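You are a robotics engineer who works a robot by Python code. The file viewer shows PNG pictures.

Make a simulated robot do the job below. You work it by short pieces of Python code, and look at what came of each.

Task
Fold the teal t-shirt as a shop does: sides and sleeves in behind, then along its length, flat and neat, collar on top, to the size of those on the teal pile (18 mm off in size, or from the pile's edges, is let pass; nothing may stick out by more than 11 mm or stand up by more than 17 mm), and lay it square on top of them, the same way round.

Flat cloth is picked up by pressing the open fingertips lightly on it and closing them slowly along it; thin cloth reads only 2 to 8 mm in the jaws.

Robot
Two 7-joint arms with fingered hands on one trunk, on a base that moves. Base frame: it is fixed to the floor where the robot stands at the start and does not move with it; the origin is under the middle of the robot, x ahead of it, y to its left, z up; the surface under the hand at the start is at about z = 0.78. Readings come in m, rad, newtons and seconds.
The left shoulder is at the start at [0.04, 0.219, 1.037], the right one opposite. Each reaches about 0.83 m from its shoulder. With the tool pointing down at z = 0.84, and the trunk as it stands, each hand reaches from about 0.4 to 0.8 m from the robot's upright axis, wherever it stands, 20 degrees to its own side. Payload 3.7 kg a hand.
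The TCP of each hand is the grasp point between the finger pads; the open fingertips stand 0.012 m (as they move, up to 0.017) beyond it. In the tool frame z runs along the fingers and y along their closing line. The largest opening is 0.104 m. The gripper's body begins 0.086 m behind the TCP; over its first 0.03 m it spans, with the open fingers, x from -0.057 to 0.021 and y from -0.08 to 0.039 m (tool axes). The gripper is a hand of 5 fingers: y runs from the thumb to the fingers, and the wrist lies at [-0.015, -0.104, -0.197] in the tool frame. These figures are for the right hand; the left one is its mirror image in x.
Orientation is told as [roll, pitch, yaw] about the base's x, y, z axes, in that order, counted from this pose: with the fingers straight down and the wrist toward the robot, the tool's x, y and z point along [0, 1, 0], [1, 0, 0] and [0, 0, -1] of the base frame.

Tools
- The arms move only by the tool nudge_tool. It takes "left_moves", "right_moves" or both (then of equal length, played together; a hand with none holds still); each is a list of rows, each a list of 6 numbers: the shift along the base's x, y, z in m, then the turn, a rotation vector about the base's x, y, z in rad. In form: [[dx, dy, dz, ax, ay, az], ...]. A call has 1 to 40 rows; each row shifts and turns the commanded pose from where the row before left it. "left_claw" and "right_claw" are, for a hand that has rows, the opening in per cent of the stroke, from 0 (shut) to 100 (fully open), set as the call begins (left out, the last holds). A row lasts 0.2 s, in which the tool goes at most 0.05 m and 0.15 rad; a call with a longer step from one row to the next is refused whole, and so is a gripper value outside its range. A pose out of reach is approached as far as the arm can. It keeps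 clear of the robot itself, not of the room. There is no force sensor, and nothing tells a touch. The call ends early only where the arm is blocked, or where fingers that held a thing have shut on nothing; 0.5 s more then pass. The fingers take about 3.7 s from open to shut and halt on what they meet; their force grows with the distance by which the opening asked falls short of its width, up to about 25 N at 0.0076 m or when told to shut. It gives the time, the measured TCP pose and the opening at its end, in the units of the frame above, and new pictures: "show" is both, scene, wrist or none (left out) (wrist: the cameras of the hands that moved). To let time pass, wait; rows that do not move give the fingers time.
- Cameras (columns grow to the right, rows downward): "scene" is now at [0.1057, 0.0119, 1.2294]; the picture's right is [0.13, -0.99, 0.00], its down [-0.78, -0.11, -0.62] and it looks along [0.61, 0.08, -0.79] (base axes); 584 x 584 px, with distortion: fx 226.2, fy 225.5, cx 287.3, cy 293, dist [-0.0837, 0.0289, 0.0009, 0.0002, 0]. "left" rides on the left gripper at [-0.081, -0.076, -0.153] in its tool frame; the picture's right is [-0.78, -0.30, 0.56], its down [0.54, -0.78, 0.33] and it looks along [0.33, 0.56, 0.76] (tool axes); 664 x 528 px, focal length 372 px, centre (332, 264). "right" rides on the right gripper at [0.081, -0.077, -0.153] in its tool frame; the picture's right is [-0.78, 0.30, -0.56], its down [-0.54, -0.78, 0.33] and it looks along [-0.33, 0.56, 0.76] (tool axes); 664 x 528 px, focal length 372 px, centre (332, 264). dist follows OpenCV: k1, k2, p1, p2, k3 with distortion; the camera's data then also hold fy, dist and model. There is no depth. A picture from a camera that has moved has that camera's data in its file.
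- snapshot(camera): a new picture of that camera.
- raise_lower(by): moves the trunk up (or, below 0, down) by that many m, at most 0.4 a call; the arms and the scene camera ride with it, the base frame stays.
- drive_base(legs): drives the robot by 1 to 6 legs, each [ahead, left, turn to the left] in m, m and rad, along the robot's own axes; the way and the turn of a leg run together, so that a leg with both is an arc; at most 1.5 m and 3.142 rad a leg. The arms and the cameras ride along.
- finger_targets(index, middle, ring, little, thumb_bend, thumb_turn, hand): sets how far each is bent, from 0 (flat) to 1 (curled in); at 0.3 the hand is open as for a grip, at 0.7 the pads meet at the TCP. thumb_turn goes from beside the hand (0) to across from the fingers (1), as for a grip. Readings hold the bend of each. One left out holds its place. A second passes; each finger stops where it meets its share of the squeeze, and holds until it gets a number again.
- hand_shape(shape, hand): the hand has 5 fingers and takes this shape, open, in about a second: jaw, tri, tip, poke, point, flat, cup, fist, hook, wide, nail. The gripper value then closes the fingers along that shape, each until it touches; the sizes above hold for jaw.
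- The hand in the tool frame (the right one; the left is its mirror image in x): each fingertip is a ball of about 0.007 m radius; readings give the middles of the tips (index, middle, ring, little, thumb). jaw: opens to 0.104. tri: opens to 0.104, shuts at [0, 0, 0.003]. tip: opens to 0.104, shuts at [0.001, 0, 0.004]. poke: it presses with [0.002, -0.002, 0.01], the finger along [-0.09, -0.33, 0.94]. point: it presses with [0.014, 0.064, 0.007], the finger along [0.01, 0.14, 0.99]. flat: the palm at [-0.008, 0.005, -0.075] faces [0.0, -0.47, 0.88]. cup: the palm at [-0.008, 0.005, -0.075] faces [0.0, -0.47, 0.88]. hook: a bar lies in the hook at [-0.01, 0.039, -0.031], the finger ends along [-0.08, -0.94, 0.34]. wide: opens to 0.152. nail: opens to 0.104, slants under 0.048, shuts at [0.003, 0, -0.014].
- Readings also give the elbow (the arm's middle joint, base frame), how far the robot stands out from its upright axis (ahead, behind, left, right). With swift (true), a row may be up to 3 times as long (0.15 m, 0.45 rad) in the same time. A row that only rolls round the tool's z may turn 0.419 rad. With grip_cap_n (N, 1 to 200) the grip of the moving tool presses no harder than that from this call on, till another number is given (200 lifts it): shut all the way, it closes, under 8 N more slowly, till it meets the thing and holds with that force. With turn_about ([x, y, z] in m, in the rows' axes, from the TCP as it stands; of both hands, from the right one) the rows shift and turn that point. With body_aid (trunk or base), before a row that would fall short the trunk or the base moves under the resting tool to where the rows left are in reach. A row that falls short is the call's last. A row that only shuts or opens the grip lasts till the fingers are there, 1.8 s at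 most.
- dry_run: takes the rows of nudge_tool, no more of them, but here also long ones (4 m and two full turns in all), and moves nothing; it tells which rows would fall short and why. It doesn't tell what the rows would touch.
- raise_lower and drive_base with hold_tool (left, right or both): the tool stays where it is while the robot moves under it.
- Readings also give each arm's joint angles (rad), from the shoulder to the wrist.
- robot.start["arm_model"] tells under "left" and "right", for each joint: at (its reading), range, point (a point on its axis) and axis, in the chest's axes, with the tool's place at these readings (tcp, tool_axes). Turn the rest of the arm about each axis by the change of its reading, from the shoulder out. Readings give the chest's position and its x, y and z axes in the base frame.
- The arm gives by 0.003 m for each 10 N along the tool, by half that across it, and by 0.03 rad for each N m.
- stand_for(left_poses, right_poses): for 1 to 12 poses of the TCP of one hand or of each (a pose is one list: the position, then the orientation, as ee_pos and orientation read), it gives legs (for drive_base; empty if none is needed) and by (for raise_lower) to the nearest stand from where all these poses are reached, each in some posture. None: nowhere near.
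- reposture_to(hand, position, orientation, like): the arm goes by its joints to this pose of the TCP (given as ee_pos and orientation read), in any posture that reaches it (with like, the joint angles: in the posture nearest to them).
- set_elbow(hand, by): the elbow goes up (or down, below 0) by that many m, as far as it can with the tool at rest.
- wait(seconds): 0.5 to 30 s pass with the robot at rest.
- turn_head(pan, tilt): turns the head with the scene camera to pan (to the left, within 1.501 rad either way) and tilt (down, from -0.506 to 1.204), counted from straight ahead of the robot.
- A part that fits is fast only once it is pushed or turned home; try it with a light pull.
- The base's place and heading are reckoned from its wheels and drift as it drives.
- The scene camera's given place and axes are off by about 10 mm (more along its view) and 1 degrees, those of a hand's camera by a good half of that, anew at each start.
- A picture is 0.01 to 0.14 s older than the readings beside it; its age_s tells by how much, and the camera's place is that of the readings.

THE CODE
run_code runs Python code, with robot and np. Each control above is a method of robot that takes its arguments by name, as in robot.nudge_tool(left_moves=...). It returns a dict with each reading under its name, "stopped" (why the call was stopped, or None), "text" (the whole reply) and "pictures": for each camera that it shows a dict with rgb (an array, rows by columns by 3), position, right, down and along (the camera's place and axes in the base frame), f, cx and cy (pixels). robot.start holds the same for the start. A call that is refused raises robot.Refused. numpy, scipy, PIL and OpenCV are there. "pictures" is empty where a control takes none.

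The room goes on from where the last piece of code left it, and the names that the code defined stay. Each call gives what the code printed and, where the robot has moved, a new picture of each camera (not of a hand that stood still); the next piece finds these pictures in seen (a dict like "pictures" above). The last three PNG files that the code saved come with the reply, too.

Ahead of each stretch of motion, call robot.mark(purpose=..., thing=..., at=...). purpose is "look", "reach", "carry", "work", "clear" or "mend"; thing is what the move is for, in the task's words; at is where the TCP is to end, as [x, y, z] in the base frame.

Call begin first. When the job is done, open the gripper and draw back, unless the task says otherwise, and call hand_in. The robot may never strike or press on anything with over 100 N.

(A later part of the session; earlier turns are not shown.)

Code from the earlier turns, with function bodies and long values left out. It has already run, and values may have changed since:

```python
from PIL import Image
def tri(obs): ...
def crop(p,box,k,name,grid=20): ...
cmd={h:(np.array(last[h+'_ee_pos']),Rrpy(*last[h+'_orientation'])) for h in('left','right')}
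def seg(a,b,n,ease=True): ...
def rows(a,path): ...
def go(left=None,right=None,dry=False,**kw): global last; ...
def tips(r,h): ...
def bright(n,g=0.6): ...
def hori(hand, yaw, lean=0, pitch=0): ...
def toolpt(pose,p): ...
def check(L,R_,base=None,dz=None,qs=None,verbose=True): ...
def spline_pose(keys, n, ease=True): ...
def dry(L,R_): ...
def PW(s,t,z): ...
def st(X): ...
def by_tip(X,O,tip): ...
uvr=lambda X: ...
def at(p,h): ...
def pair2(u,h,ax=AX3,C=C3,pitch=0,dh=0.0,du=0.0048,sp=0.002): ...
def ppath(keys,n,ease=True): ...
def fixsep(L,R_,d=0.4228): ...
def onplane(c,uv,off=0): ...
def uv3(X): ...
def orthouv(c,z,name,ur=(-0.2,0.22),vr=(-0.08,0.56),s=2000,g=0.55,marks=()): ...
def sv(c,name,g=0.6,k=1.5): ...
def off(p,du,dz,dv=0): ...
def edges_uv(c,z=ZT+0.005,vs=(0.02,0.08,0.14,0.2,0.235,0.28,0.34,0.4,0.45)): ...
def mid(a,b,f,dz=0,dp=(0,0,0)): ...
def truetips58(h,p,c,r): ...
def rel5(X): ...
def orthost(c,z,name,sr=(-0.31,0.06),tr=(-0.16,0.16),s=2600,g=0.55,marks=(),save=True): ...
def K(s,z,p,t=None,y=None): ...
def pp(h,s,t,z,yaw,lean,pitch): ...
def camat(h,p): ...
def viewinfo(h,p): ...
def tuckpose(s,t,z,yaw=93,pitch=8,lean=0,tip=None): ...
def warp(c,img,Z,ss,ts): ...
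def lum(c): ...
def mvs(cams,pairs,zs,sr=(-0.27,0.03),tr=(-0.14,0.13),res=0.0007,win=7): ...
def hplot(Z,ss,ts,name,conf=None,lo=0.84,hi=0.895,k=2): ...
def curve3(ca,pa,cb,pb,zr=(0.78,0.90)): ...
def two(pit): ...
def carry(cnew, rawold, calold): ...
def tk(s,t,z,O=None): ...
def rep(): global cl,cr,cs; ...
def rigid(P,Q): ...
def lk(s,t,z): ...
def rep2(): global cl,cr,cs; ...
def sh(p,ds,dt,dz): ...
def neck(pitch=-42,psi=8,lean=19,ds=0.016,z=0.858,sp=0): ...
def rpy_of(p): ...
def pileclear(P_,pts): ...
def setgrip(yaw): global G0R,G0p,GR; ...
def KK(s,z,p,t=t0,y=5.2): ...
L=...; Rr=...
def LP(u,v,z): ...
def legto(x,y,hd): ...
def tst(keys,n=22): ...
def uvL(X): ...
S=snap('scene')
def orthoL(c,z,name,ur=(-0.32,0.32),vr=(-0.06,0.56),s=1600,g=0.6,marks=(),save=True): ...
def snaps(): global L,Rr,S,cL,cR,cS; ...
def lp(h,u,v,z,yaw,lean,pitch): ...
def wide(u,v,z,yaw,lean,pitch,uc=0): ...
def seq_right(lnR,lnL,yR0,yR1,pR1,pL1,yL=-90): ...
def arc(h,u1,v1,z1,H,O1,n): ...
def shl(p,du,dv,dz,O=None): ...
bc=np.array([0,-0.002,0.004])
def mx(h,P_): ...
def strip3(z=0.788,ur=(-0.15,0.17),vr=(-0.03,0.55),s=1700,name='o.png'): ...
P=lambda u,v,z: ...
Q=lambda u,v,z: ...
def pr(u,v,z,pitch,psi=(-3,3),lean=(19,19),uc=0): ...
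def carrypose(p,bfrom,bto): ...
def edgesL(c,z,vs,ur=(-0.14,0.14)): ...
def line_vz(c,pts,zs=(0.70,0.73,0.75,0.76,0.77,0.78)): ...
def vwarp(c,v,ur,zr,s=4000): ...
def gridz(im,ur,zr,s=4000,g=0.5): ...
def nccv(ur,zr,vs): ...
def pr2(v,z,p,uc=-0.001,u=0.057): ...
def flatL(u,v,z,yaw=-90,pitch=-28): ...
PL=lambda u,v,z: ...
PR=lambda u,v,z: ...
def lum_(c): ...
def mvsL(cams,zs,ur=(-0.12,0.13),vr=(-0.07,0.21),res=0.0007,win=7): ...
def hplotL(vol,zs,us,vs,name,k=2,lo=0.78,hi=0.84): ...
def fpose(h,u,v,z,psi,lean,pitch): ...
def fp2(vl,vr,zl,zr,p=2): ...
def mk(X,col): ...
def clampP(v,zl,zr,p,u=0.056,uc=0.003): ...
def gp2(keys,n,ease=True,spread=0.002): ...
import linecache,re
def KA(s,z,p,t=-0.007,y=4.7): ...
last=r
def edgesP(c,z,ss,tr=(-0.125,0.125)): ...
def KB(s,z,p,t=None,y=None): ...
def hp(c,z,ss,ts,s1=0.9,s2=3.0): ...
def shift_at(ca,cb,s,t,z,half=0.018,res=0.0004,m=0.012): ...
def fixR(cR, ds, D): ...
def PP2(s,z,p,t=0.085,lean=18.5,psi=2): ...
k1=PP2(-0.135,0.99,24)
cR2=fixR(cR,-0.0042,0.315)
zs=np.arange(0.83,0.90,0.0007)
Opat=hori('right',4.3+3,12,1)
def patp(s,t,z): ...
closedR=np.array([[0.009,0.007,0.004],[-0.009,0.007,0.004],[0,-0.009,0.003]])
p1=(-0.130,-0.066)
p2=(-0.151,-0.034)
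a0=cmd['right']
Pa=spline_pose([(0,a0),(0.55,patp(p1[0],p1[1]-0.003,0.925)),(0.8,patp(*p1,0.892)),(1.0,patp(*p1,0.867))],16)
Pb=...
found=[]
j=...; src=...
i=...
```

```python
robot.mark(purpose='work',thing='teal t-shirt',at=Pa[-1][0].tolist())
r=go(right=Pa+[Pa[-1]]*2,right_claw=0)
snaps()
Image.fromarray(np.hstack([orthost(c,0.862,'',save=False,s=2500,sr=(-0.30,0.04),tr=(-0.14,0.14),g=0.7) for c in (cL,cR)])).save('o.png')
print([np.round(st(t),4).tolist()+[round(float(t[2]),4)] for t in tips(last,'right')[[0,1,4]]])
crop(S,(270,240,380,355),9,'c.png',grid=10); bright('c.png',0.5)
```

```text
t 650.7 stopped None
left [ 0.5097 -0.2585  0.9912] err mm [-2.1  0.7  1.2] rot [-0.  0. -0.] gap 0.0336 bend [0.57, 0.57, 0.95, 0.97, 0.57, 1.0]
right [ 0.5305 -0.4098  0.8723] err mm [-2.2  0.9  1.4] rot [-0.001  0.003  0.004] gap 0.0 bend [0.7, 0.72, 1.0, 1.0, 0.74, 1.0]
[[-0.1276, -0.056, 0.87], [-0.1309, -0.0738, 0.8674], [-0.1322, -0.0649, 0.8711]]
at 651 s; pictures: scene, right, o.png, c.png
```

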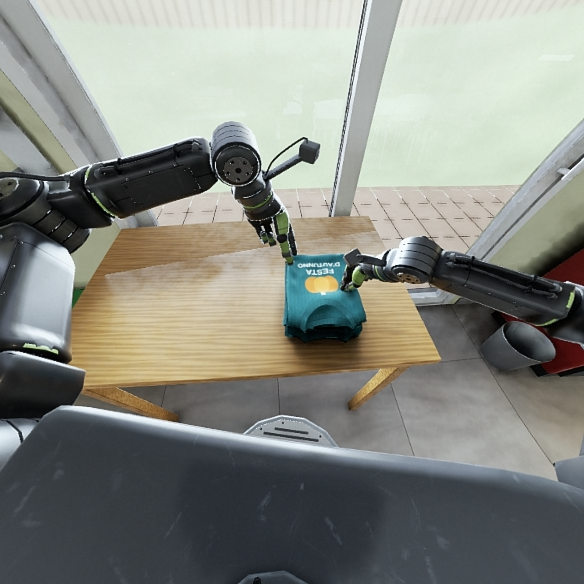

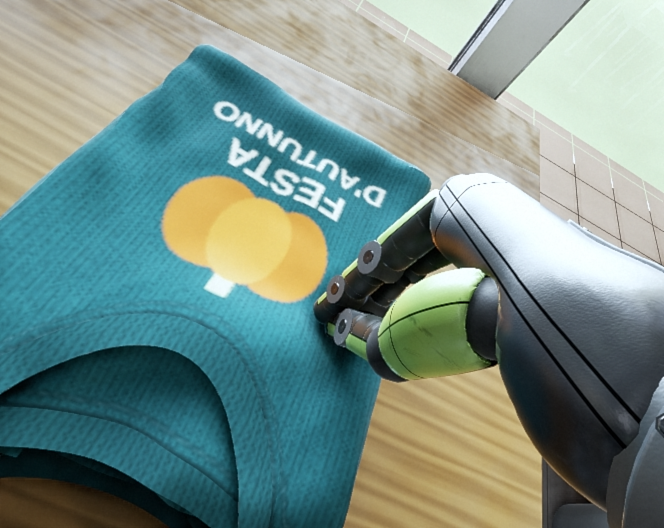

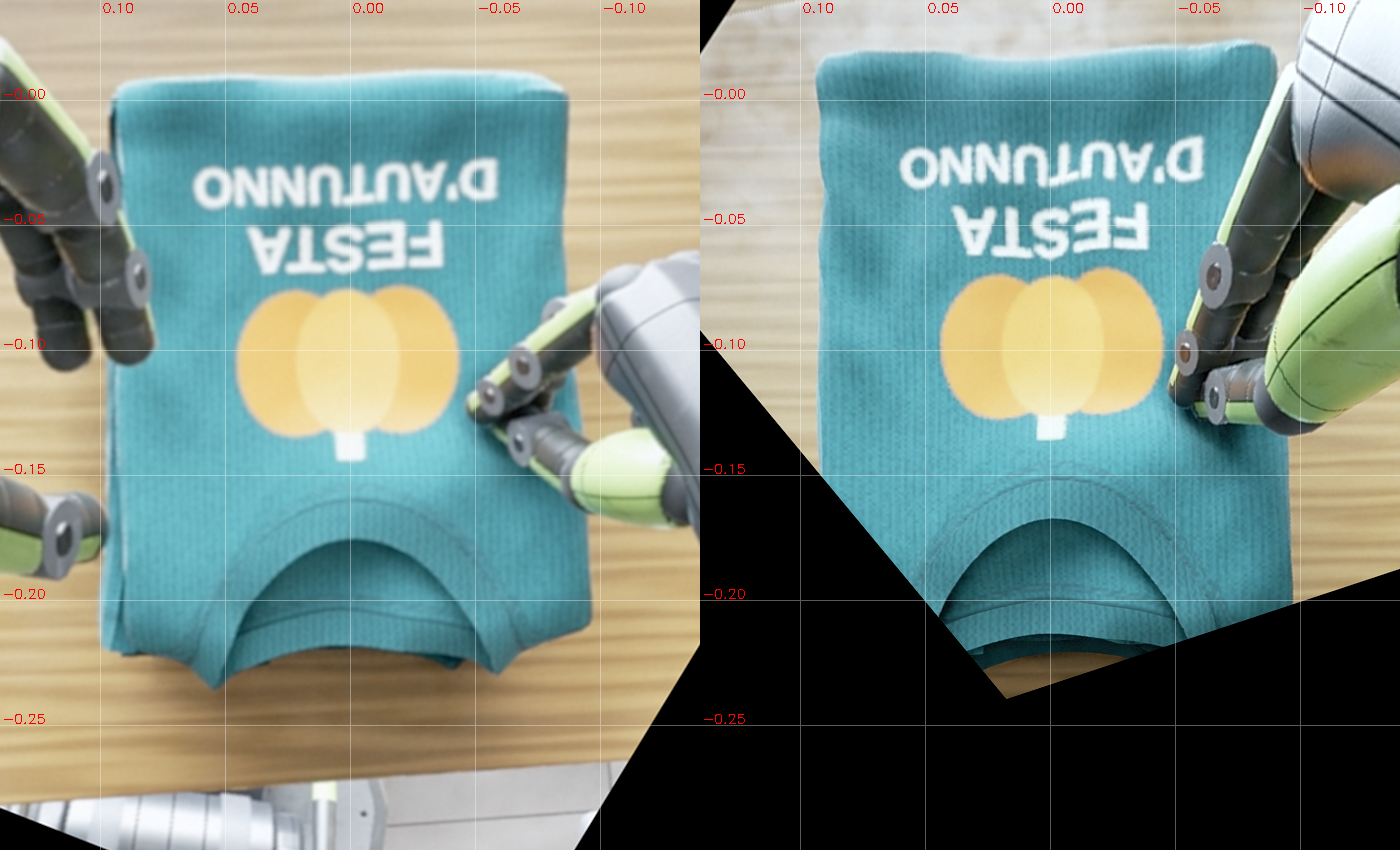

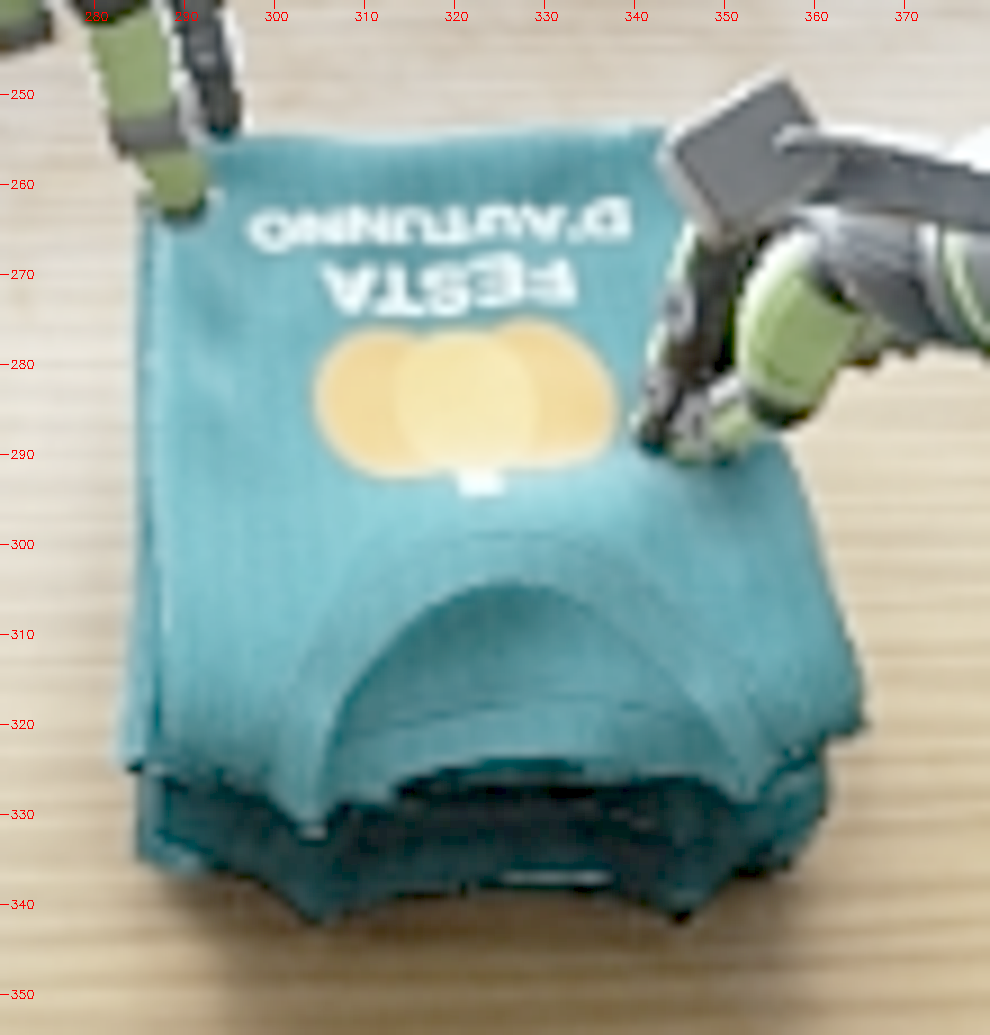

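```python
A=patp(*p1,0.862)
r=go(right=seg(cmd['right'],A,3)+[A]*2)
snaps()
Image.fromarray(np.hstack([orthost(c,0.862,'',save=False,s=2500,sr=(-0.30,0.04),tr=(-0.14,0.14),g=0.7) for c in (cL,cR)])).save('o.png')
print([np.round(st(t),4).tolist()+[round(float(t[2]),4)] for t in tips(last,'right')[[0,1,4]]])
```

```text
t 651.7 stopped None
left [ 0.5096 -0.2586  0.9913] err mm [-2.2  0.6  1.3] rot [-0.  0. -0.] gap 0.0336 bend [0.57, 0.57, 0.95, 0.97, 0.57, 1.0]
right [ 0.5303 -0.4098  0.8673] err mm [-2.4  0.9  1.4] rot [-0.001  0.002  0.004] gap 0.0 bend [0.7, 0.72, 1.0, 1.0, 0.74, 1.0]
[[-0.1296, -0.0562, 0.8659], [-0.1311, -0.0738, 0.8624], [-0.1324, -0.0649, 0.8661]]
at 652 s; pictures: scene, right, o.png
```

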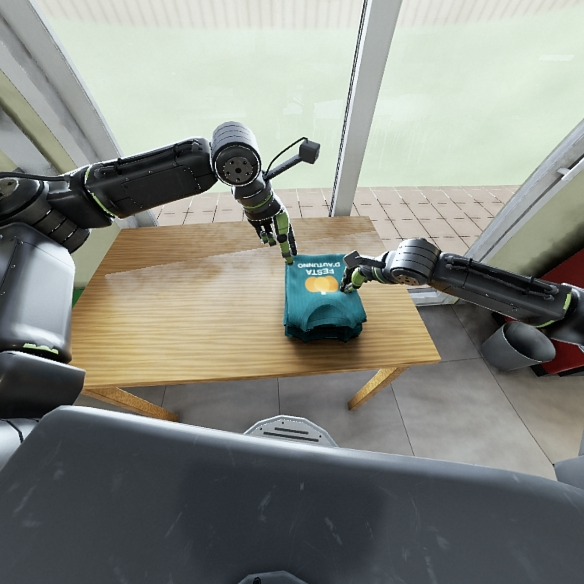

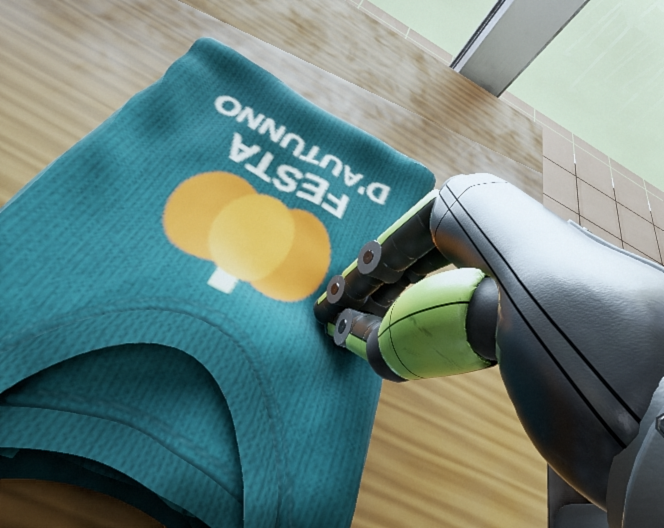

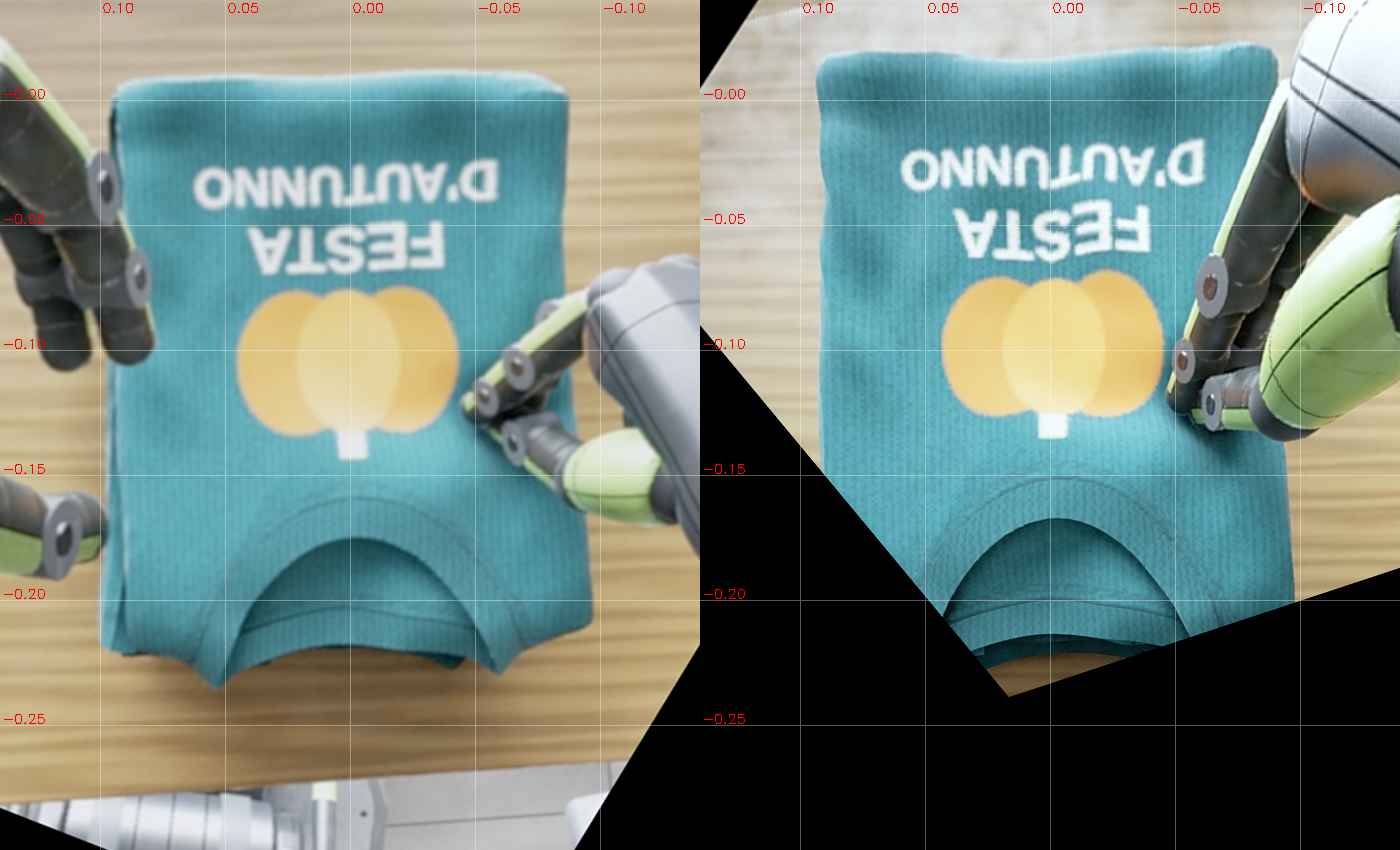

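```python
p2=(-0.153,-0.030)
Pb=spline_pose([(0,cmd['right']),(0.32,patp(*p1,0.892)),(0.5,patp((p1[0]+p2[0])/2,(p1[1]+p2[1])/2,0.90)),(0.68,patp(*p2,0.892)),(1,patp(*p2,0.861))],13)
robot.mark(purpose='work',thing='teal t-shirt',at=Pb[-1][0].tolist())
r=go(right=Pb+[Pb[-1]]*3)
snaps(); press2=(cS,cL,cR)
Image.fromarray(np.hstack([orthost(c,0.862,'',save=False,s=2500,sr=(-0.30,0.04),tr=(-0.14,0.14),g=0.7) for c in (cL,cR)])).save('a.png')
Pc=spline_pose([(0,cmd['right']),(0.3,patp(*p2,0.90)),(1,k1[1])],11)
robot.mark(purpose='clear',thing='teal t-shirt',at=Pc[-1][0].tolist())
r=go(right=Pc)
snaps(); view3=(cS,cL,cR)
Image.fromarray(np.hstack([orthost(c,0.862,'',save=False,s=2500,sr=(-0.30,0.04),tr=(-0.14,0.14),g=0.7) for c in (cL,cR)])).save('o.png')
ds=np.mean([shift_at(cL,cR,s_,t_,.862)[0] for s_,t_ in [(-0.058,0.02),(-0.058,-0.02),(-0.08,0.0),(-0.13,0.0)]]); print(ds)
cR2=fixR(cR,-ds,0.315)
vol,ss,ts=mvs({'L':cL,'R':cR2},[('L','R')],zs,sr=(-0.25,0.03),tr=(-0.12,0.12),win=9)
Z3=zs[vol.argmax(0)]; hplot(Z3,ss,ts,'h.png',conf=vol.max(0)*1.6,k=3)
```

```text
t 655.2 stopped None
left [ 0.5097 -0.2584  0.9912] err mm [-2.1  0.8  1.2] rot [-0.  0. -0.] gap 0.0336 bend [0.57, 0.57, 0.95, 0.97, 0.57, 1.0]
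right [ 0.5045 -0.3764  0.8668] err mm [-2.   0.5  1.9] rot [-0.001  0.003  0.005] gap 0.0 bend [0.7, 0.72, 1.0, 1.0, 0.74, 1.0]
t 657.9 stopped None
left [ 0.5098 -0.2586  0.9912] err mm [-2.   0.6  1.2] rot [-0.  0. -0.] gap 0.0336 bend [0.57, 0.57, 0.95, 0.97, 0.57, 1.0]
right [ 0.5248 -0.4274  0.992 ] err mm [-2.4  1.1  2. ] rot [0.001 0.002 0.003] gap 0.0 bend [0.7, 0.71, 0.99, 1.0, 0.67, 1.0]
0.004400000000000001
at 658 s; pictures: scene, right, a.png, o.png, h.png
```

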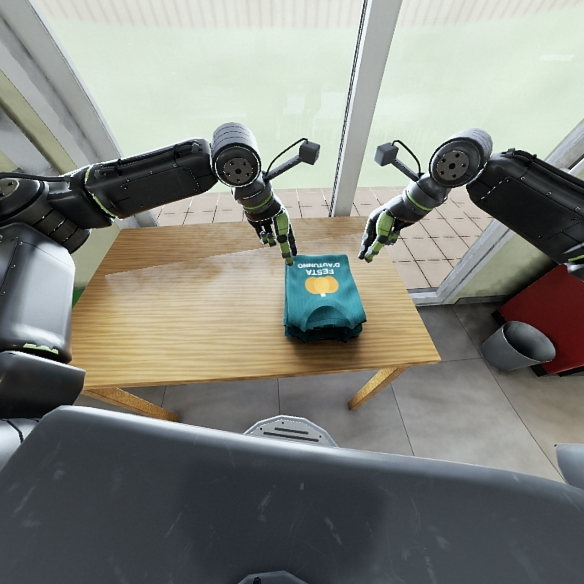

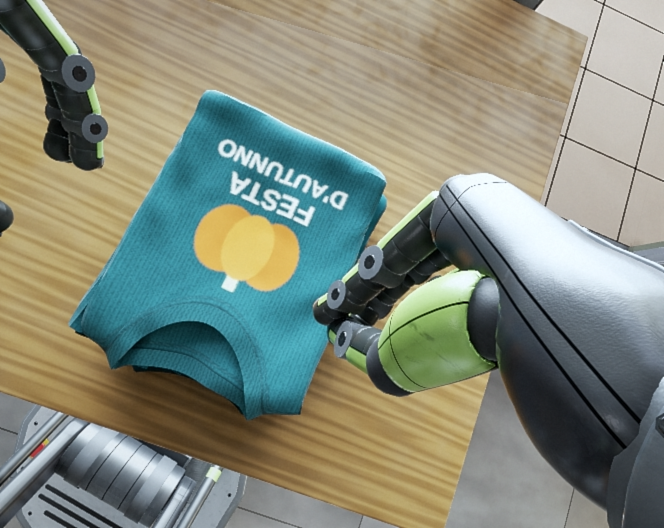

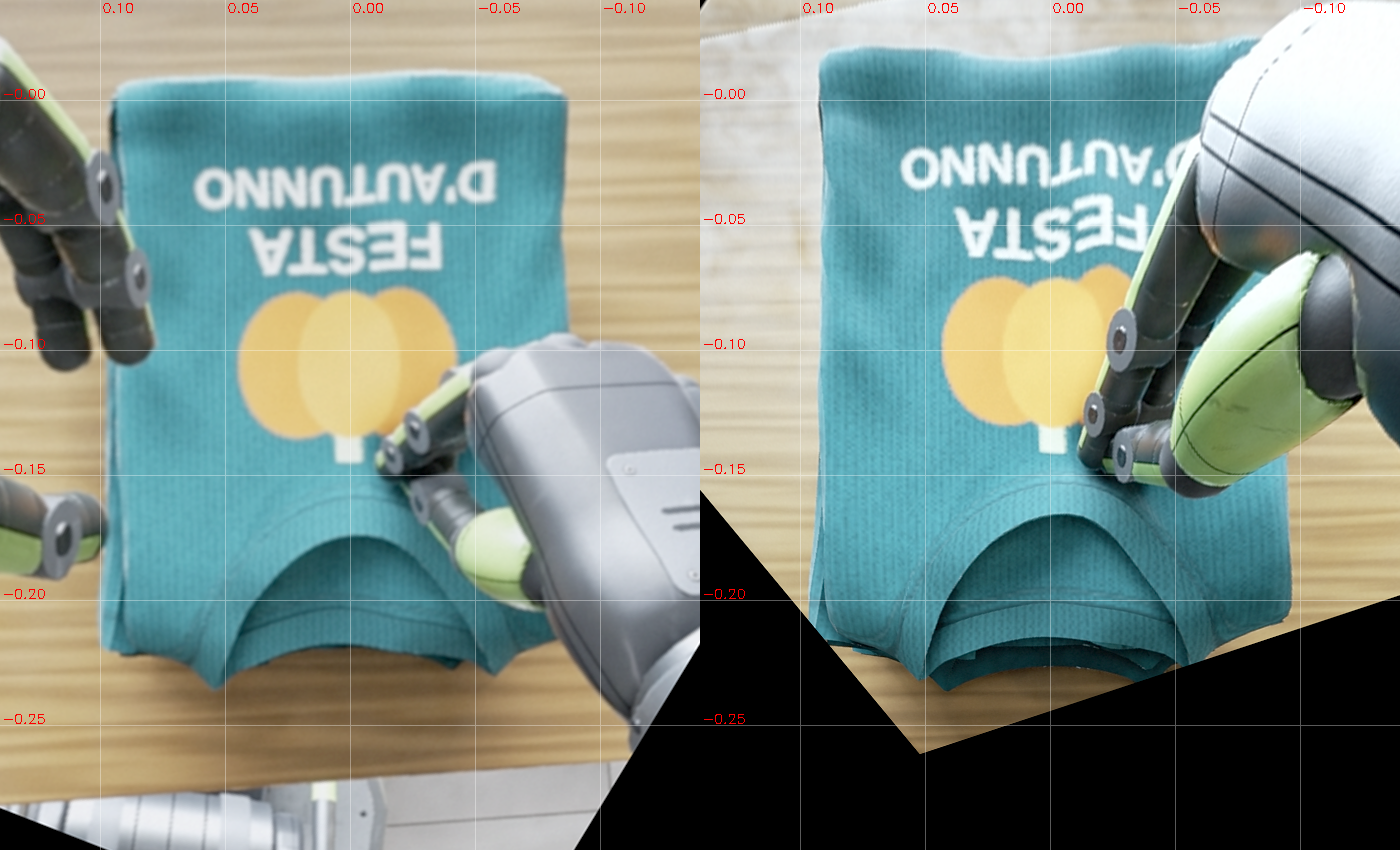

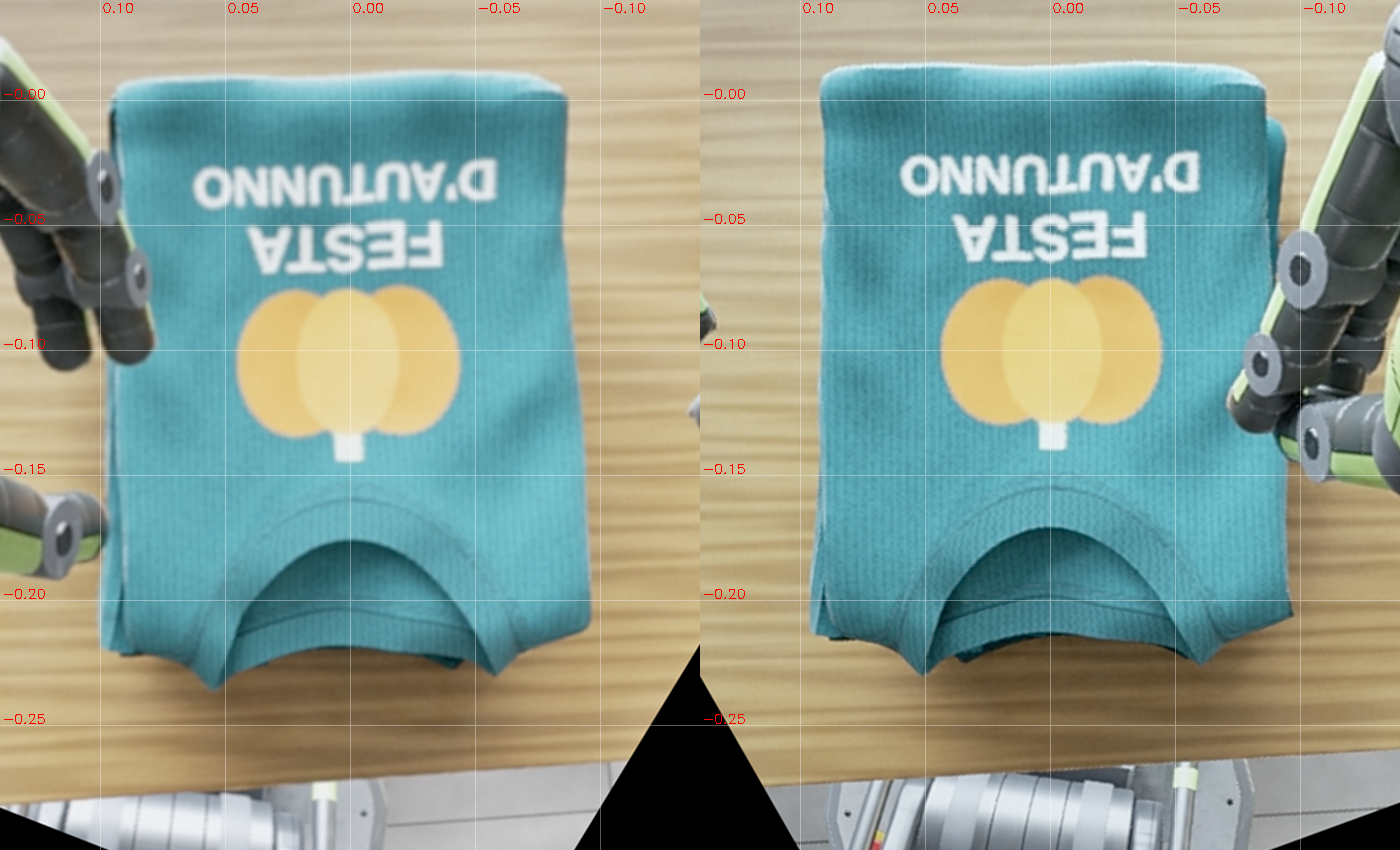

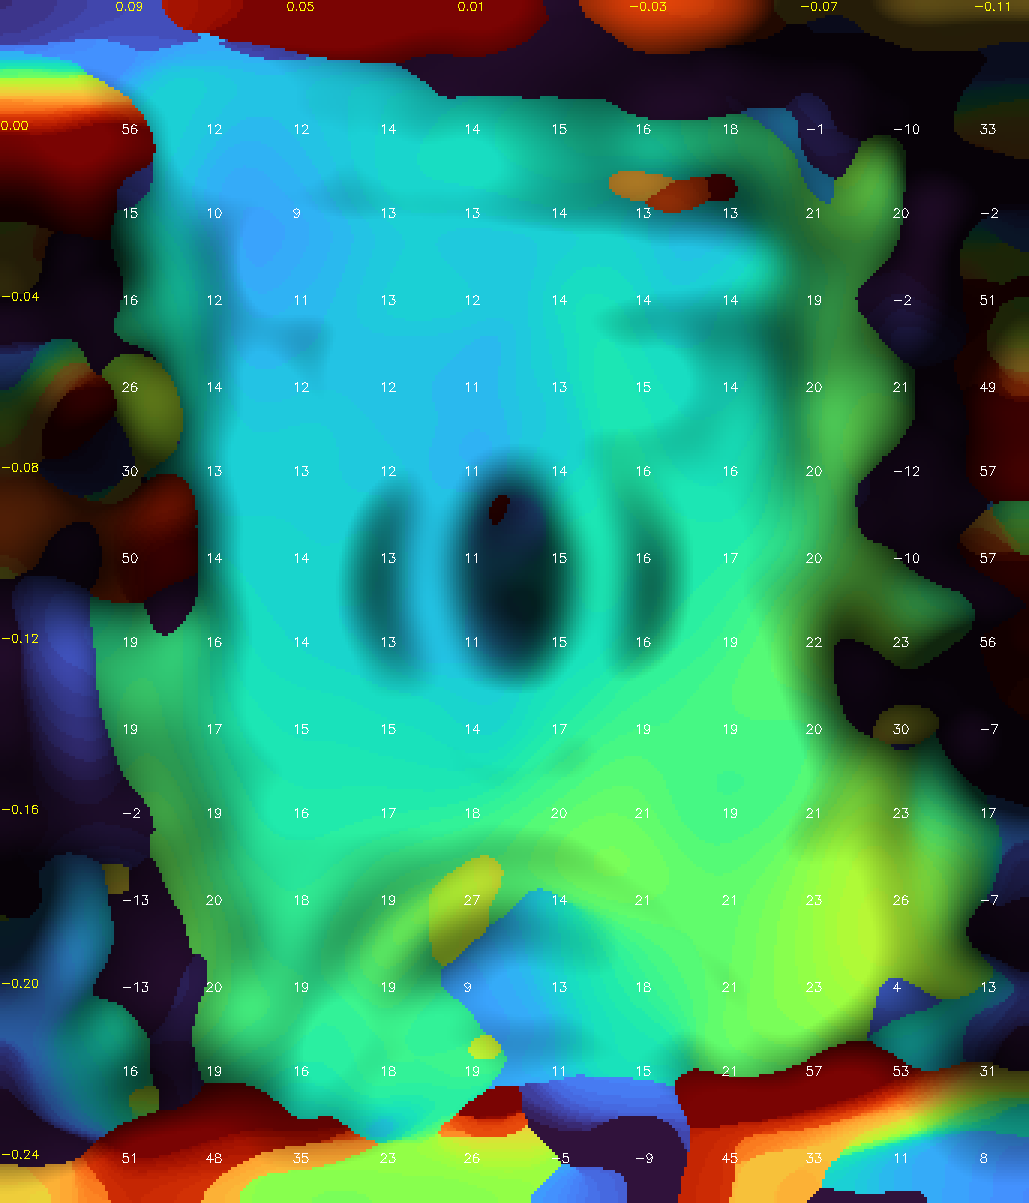

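```python
p3=(-0.191,-0.072)
Pa=spline_pose([(0,cmd['right']),(0.55,patp(p3[0]+0.003,p3[1]-0.002,0.925)),(0.8,patp(*p3,0.892)),(1.0,patp(*p3,0.8625))],14)
print(mx('right',Pa)); t=robot.dry_run(right_moves=rows(cmd['right'],Pa))['text']; print(t[:40]); assert 'every row is in reach' in t
robot.mark(purpose='work',thing='teal t-shirt',at=Pa[-1][0].tolist())
r=go(right=Pa+[Pa[-1]]*3)
snaps(); press3=(cS,cL,cR)
Image.fromarray(np.hstack([orthost(c,0.862,'',save=False,s=2500,sr=(-0.30,0.04),tr=(-0.14,0.14),g=0.7) for c in (cL,cR)])).save('a.png')
kR=sh(k1[1],0,-0.018,0)
Pc=spline_pose([(0,cmd['right']),(0.3,patp(*p3,0.90)),(1,kR)],11)
robot.mark(purpose='clear',thing='teal t-shirt',at=Pc[-1][0].tolist())
r=go(right=Pc)
snaps(); view4=(cS,cL,cR)
Image.fromarray(np.hstack([orthost(c,0.862,'',save=False,s=2500,sr=(-0.30,0.04),tr=(-0.14,0.14),g=0.7) for c in (cL,cR)])).save('o.png')
ds=np.mean([shift_at(cL,cR,s_,t_,.862)[0] for s_,t_ in [(-0.058,0.02),(-0.058,-0.02),(-0.08,0.0),(-0.13,0.0)]]); print(ds)
cR2=fixR(cR,-ds,0.315)
vol,ss,ts=mvs({'L':cL,'R':cR2},[('L','R')],zs,sr=(-0.25,0.03),tr=(-0.12,0.12),win=9)
Z4=zs[vol.argmax(0)]; hplot(Z4,ss,ts,'h.png',conf=vol.max(0)*1.6,k=3)
```

```text
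(0.0122, 0.074)
every row is in reach
right fingertips a
t 661.5 stopped None
left [ 0.5096 -0.2587  0.9912] err mm [-2.2  0.5  1.2] rot [-0.  0. -0.] gap 0.0336 bend [0.57, 0.57, 0.95, 0.97, 0.57, 1.0]
right [ 0.4705 -0.4216  0.8682] err mm [-2.   0.6  1.8] rot [-0.002 -0.004 -0.   ] gap 0.0 bend [0.71, 0.72, 1.0, 1.0, 0.74, 1.0]
t 664.7 stopped None
left [ 0.5098 -0.2586  0.9912] err mm [-2.   0.6  1.2] rot [-0.  0. -0.] gap 0.0336 bend [0.57, 0.57, 0.95, 0.97, 0.57, 1.0]
right [ 0.527  -0.4456  0.992 ] err mm [-1.8  0.8  2. ] rot [-0.     0.005  0.005] gap 0.0 bend [0.68, 0.71, 0.99, 1.0, 0.65, 1.0]
0.004
at 665 s; pictures: scene, right, a.png, o.png, h.png
```

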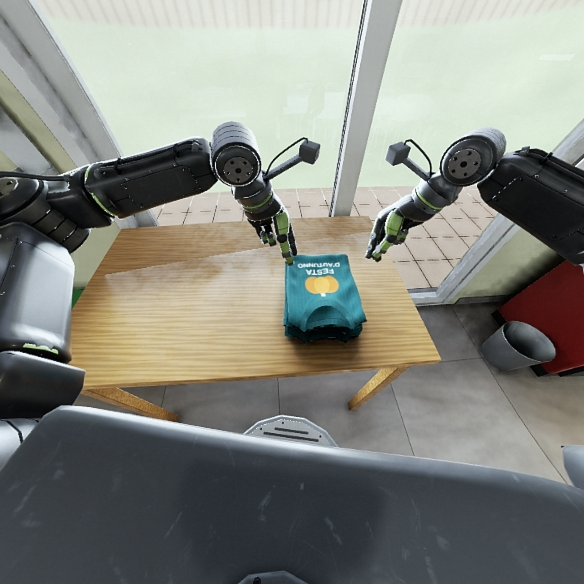

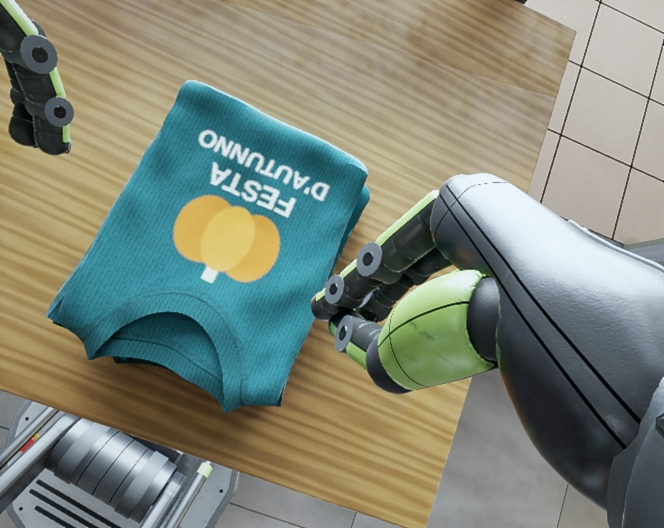

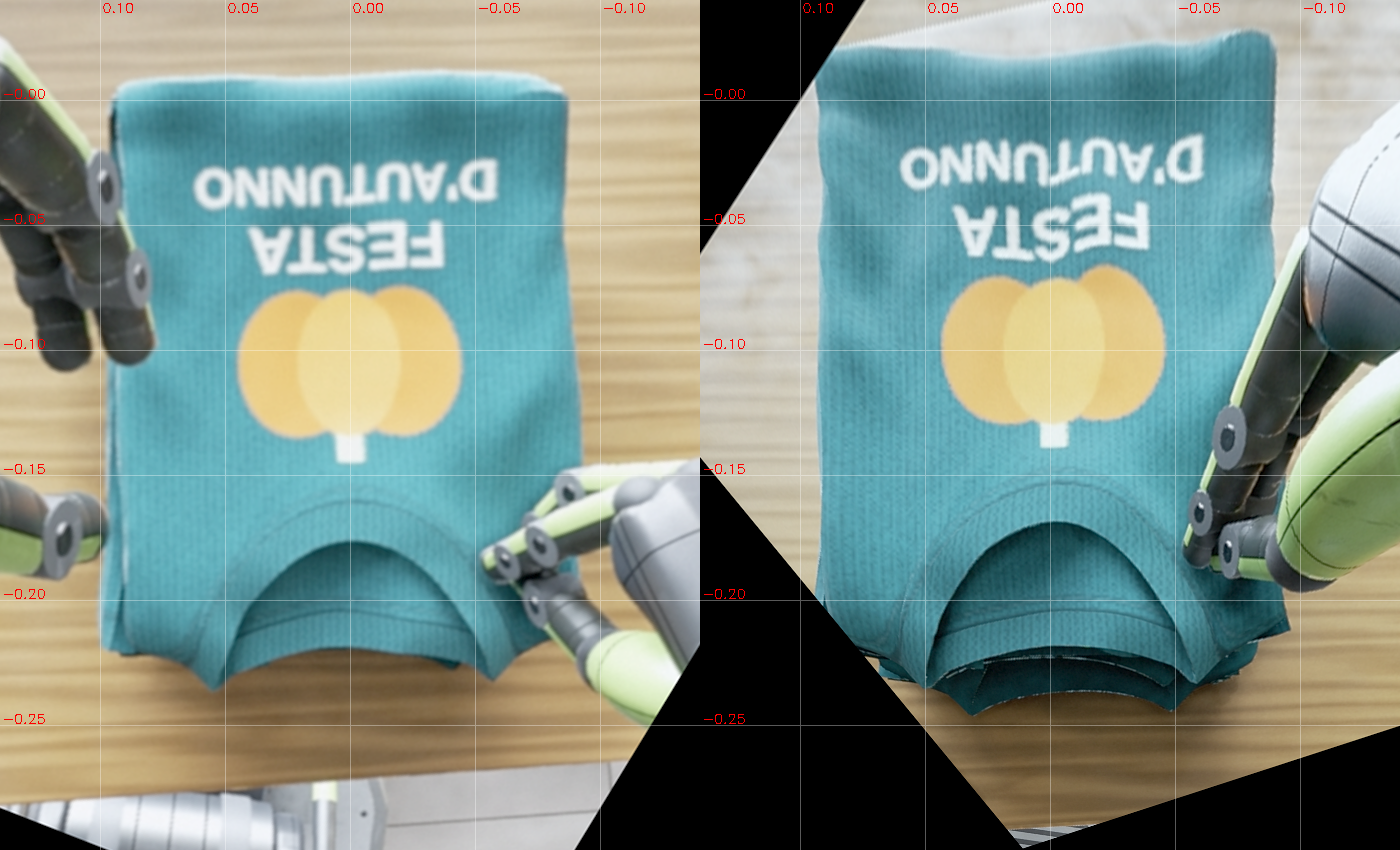

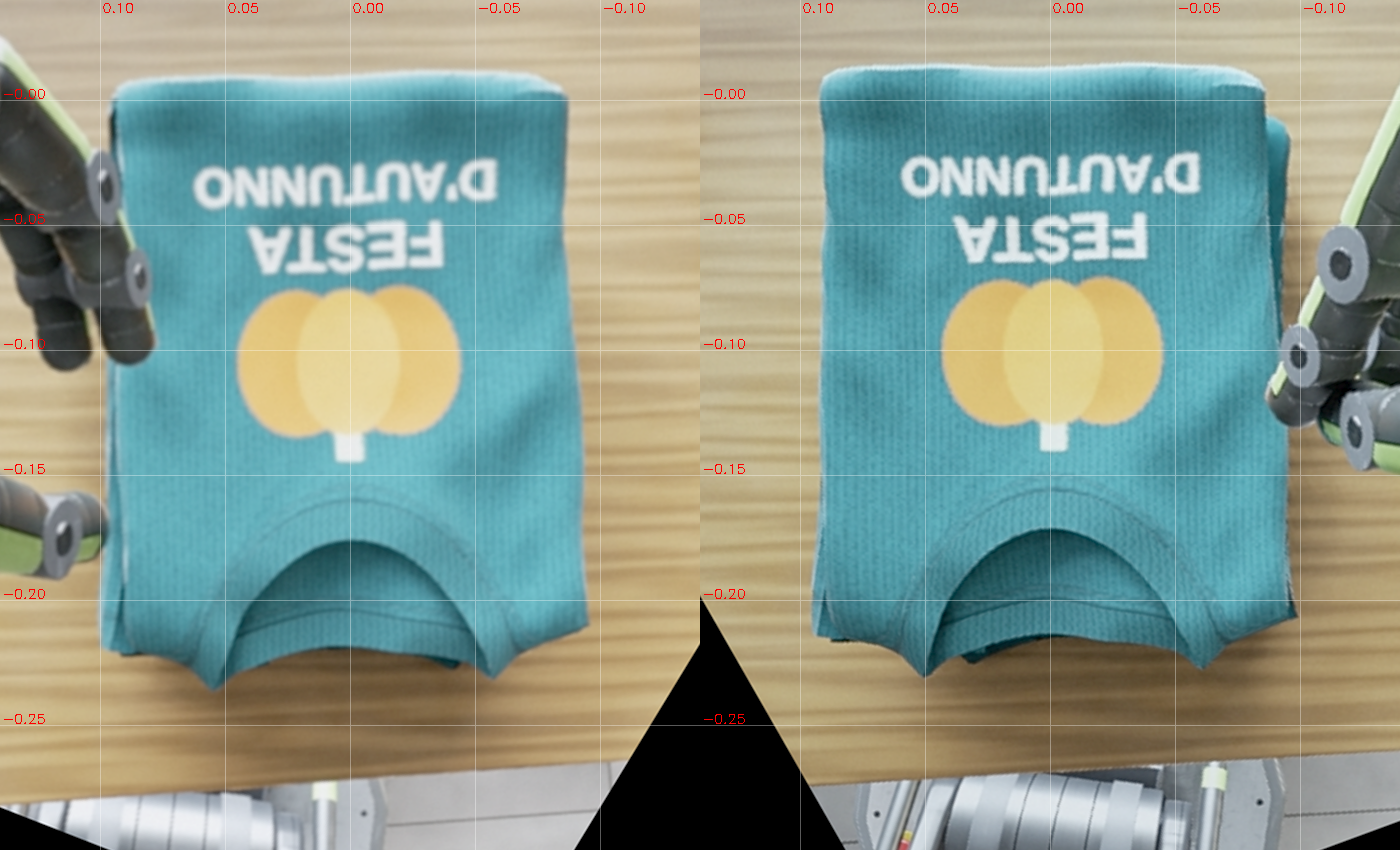

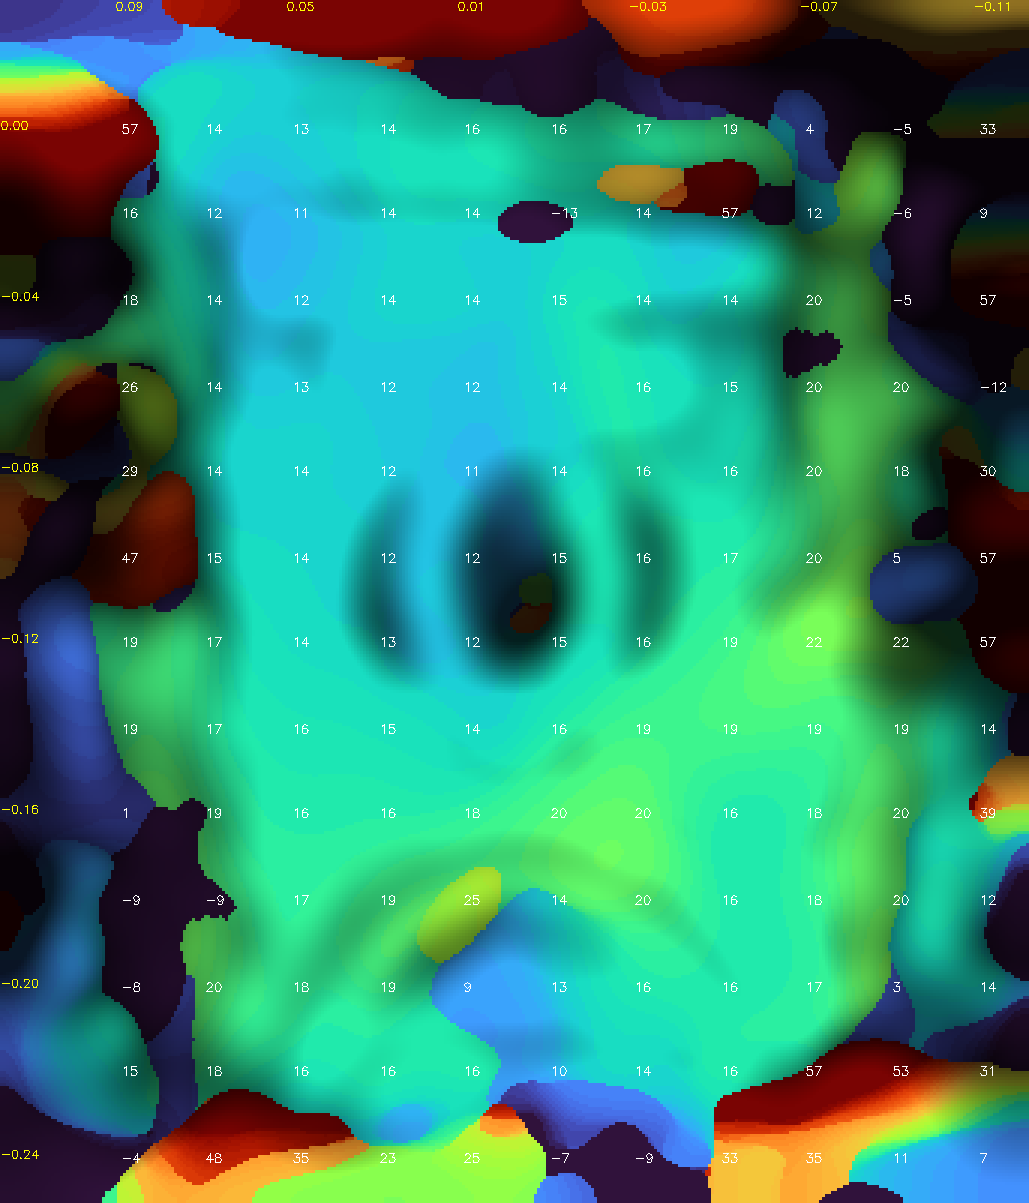

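```python
k0=(cmd['left'],cmd['right'])
kf=(pp('left',-0.235,0.24,1.02,4.3,12,8),pp('right',-0.235,-0.19,1.02,4.3,12,8))
La,Ra=ppath([k0,kf],16)
t=dry(La,Ra); print(t,mx('left',La),mx('right',Ra)); assert 'every row is in reach' in t
robot.mark(purpose='clear',thing='teal t-shirt',at=kf[1][0].tolist())
r=go(La,Ra,left_claw=100,right_claw=100)
snaps()
crop(S,(270,240,380,355),9,'c.png',grid=10); bright('c.png',0.5)
sv(L,'a.png'); sv(Rr,'b.png')
```

```text
every row is in reach (0.0145, 0.023) (0.0106, 0.023)
t 668.3 stopped None
left [ 0.3953 -0.1145  1.0218] err mm [-2.9  0.4  1.8] rot [-0.001  0.005 -0.002] gap 0.098 bend [0.32, 0.3, 0.95, 0.97, 0.33, 0.97]
right [ 0.4347 -0.5421  1.0218] err mm [-2.5  1.   1.8] rot [-0.001 -0.002 -0.002] gap 0.0968 bend [0.3, 0.3, 0.95, 0.97, 0.35, 0.98]
at 669 s; pictures: scene, right, left, c.png, a.png, b.png
```

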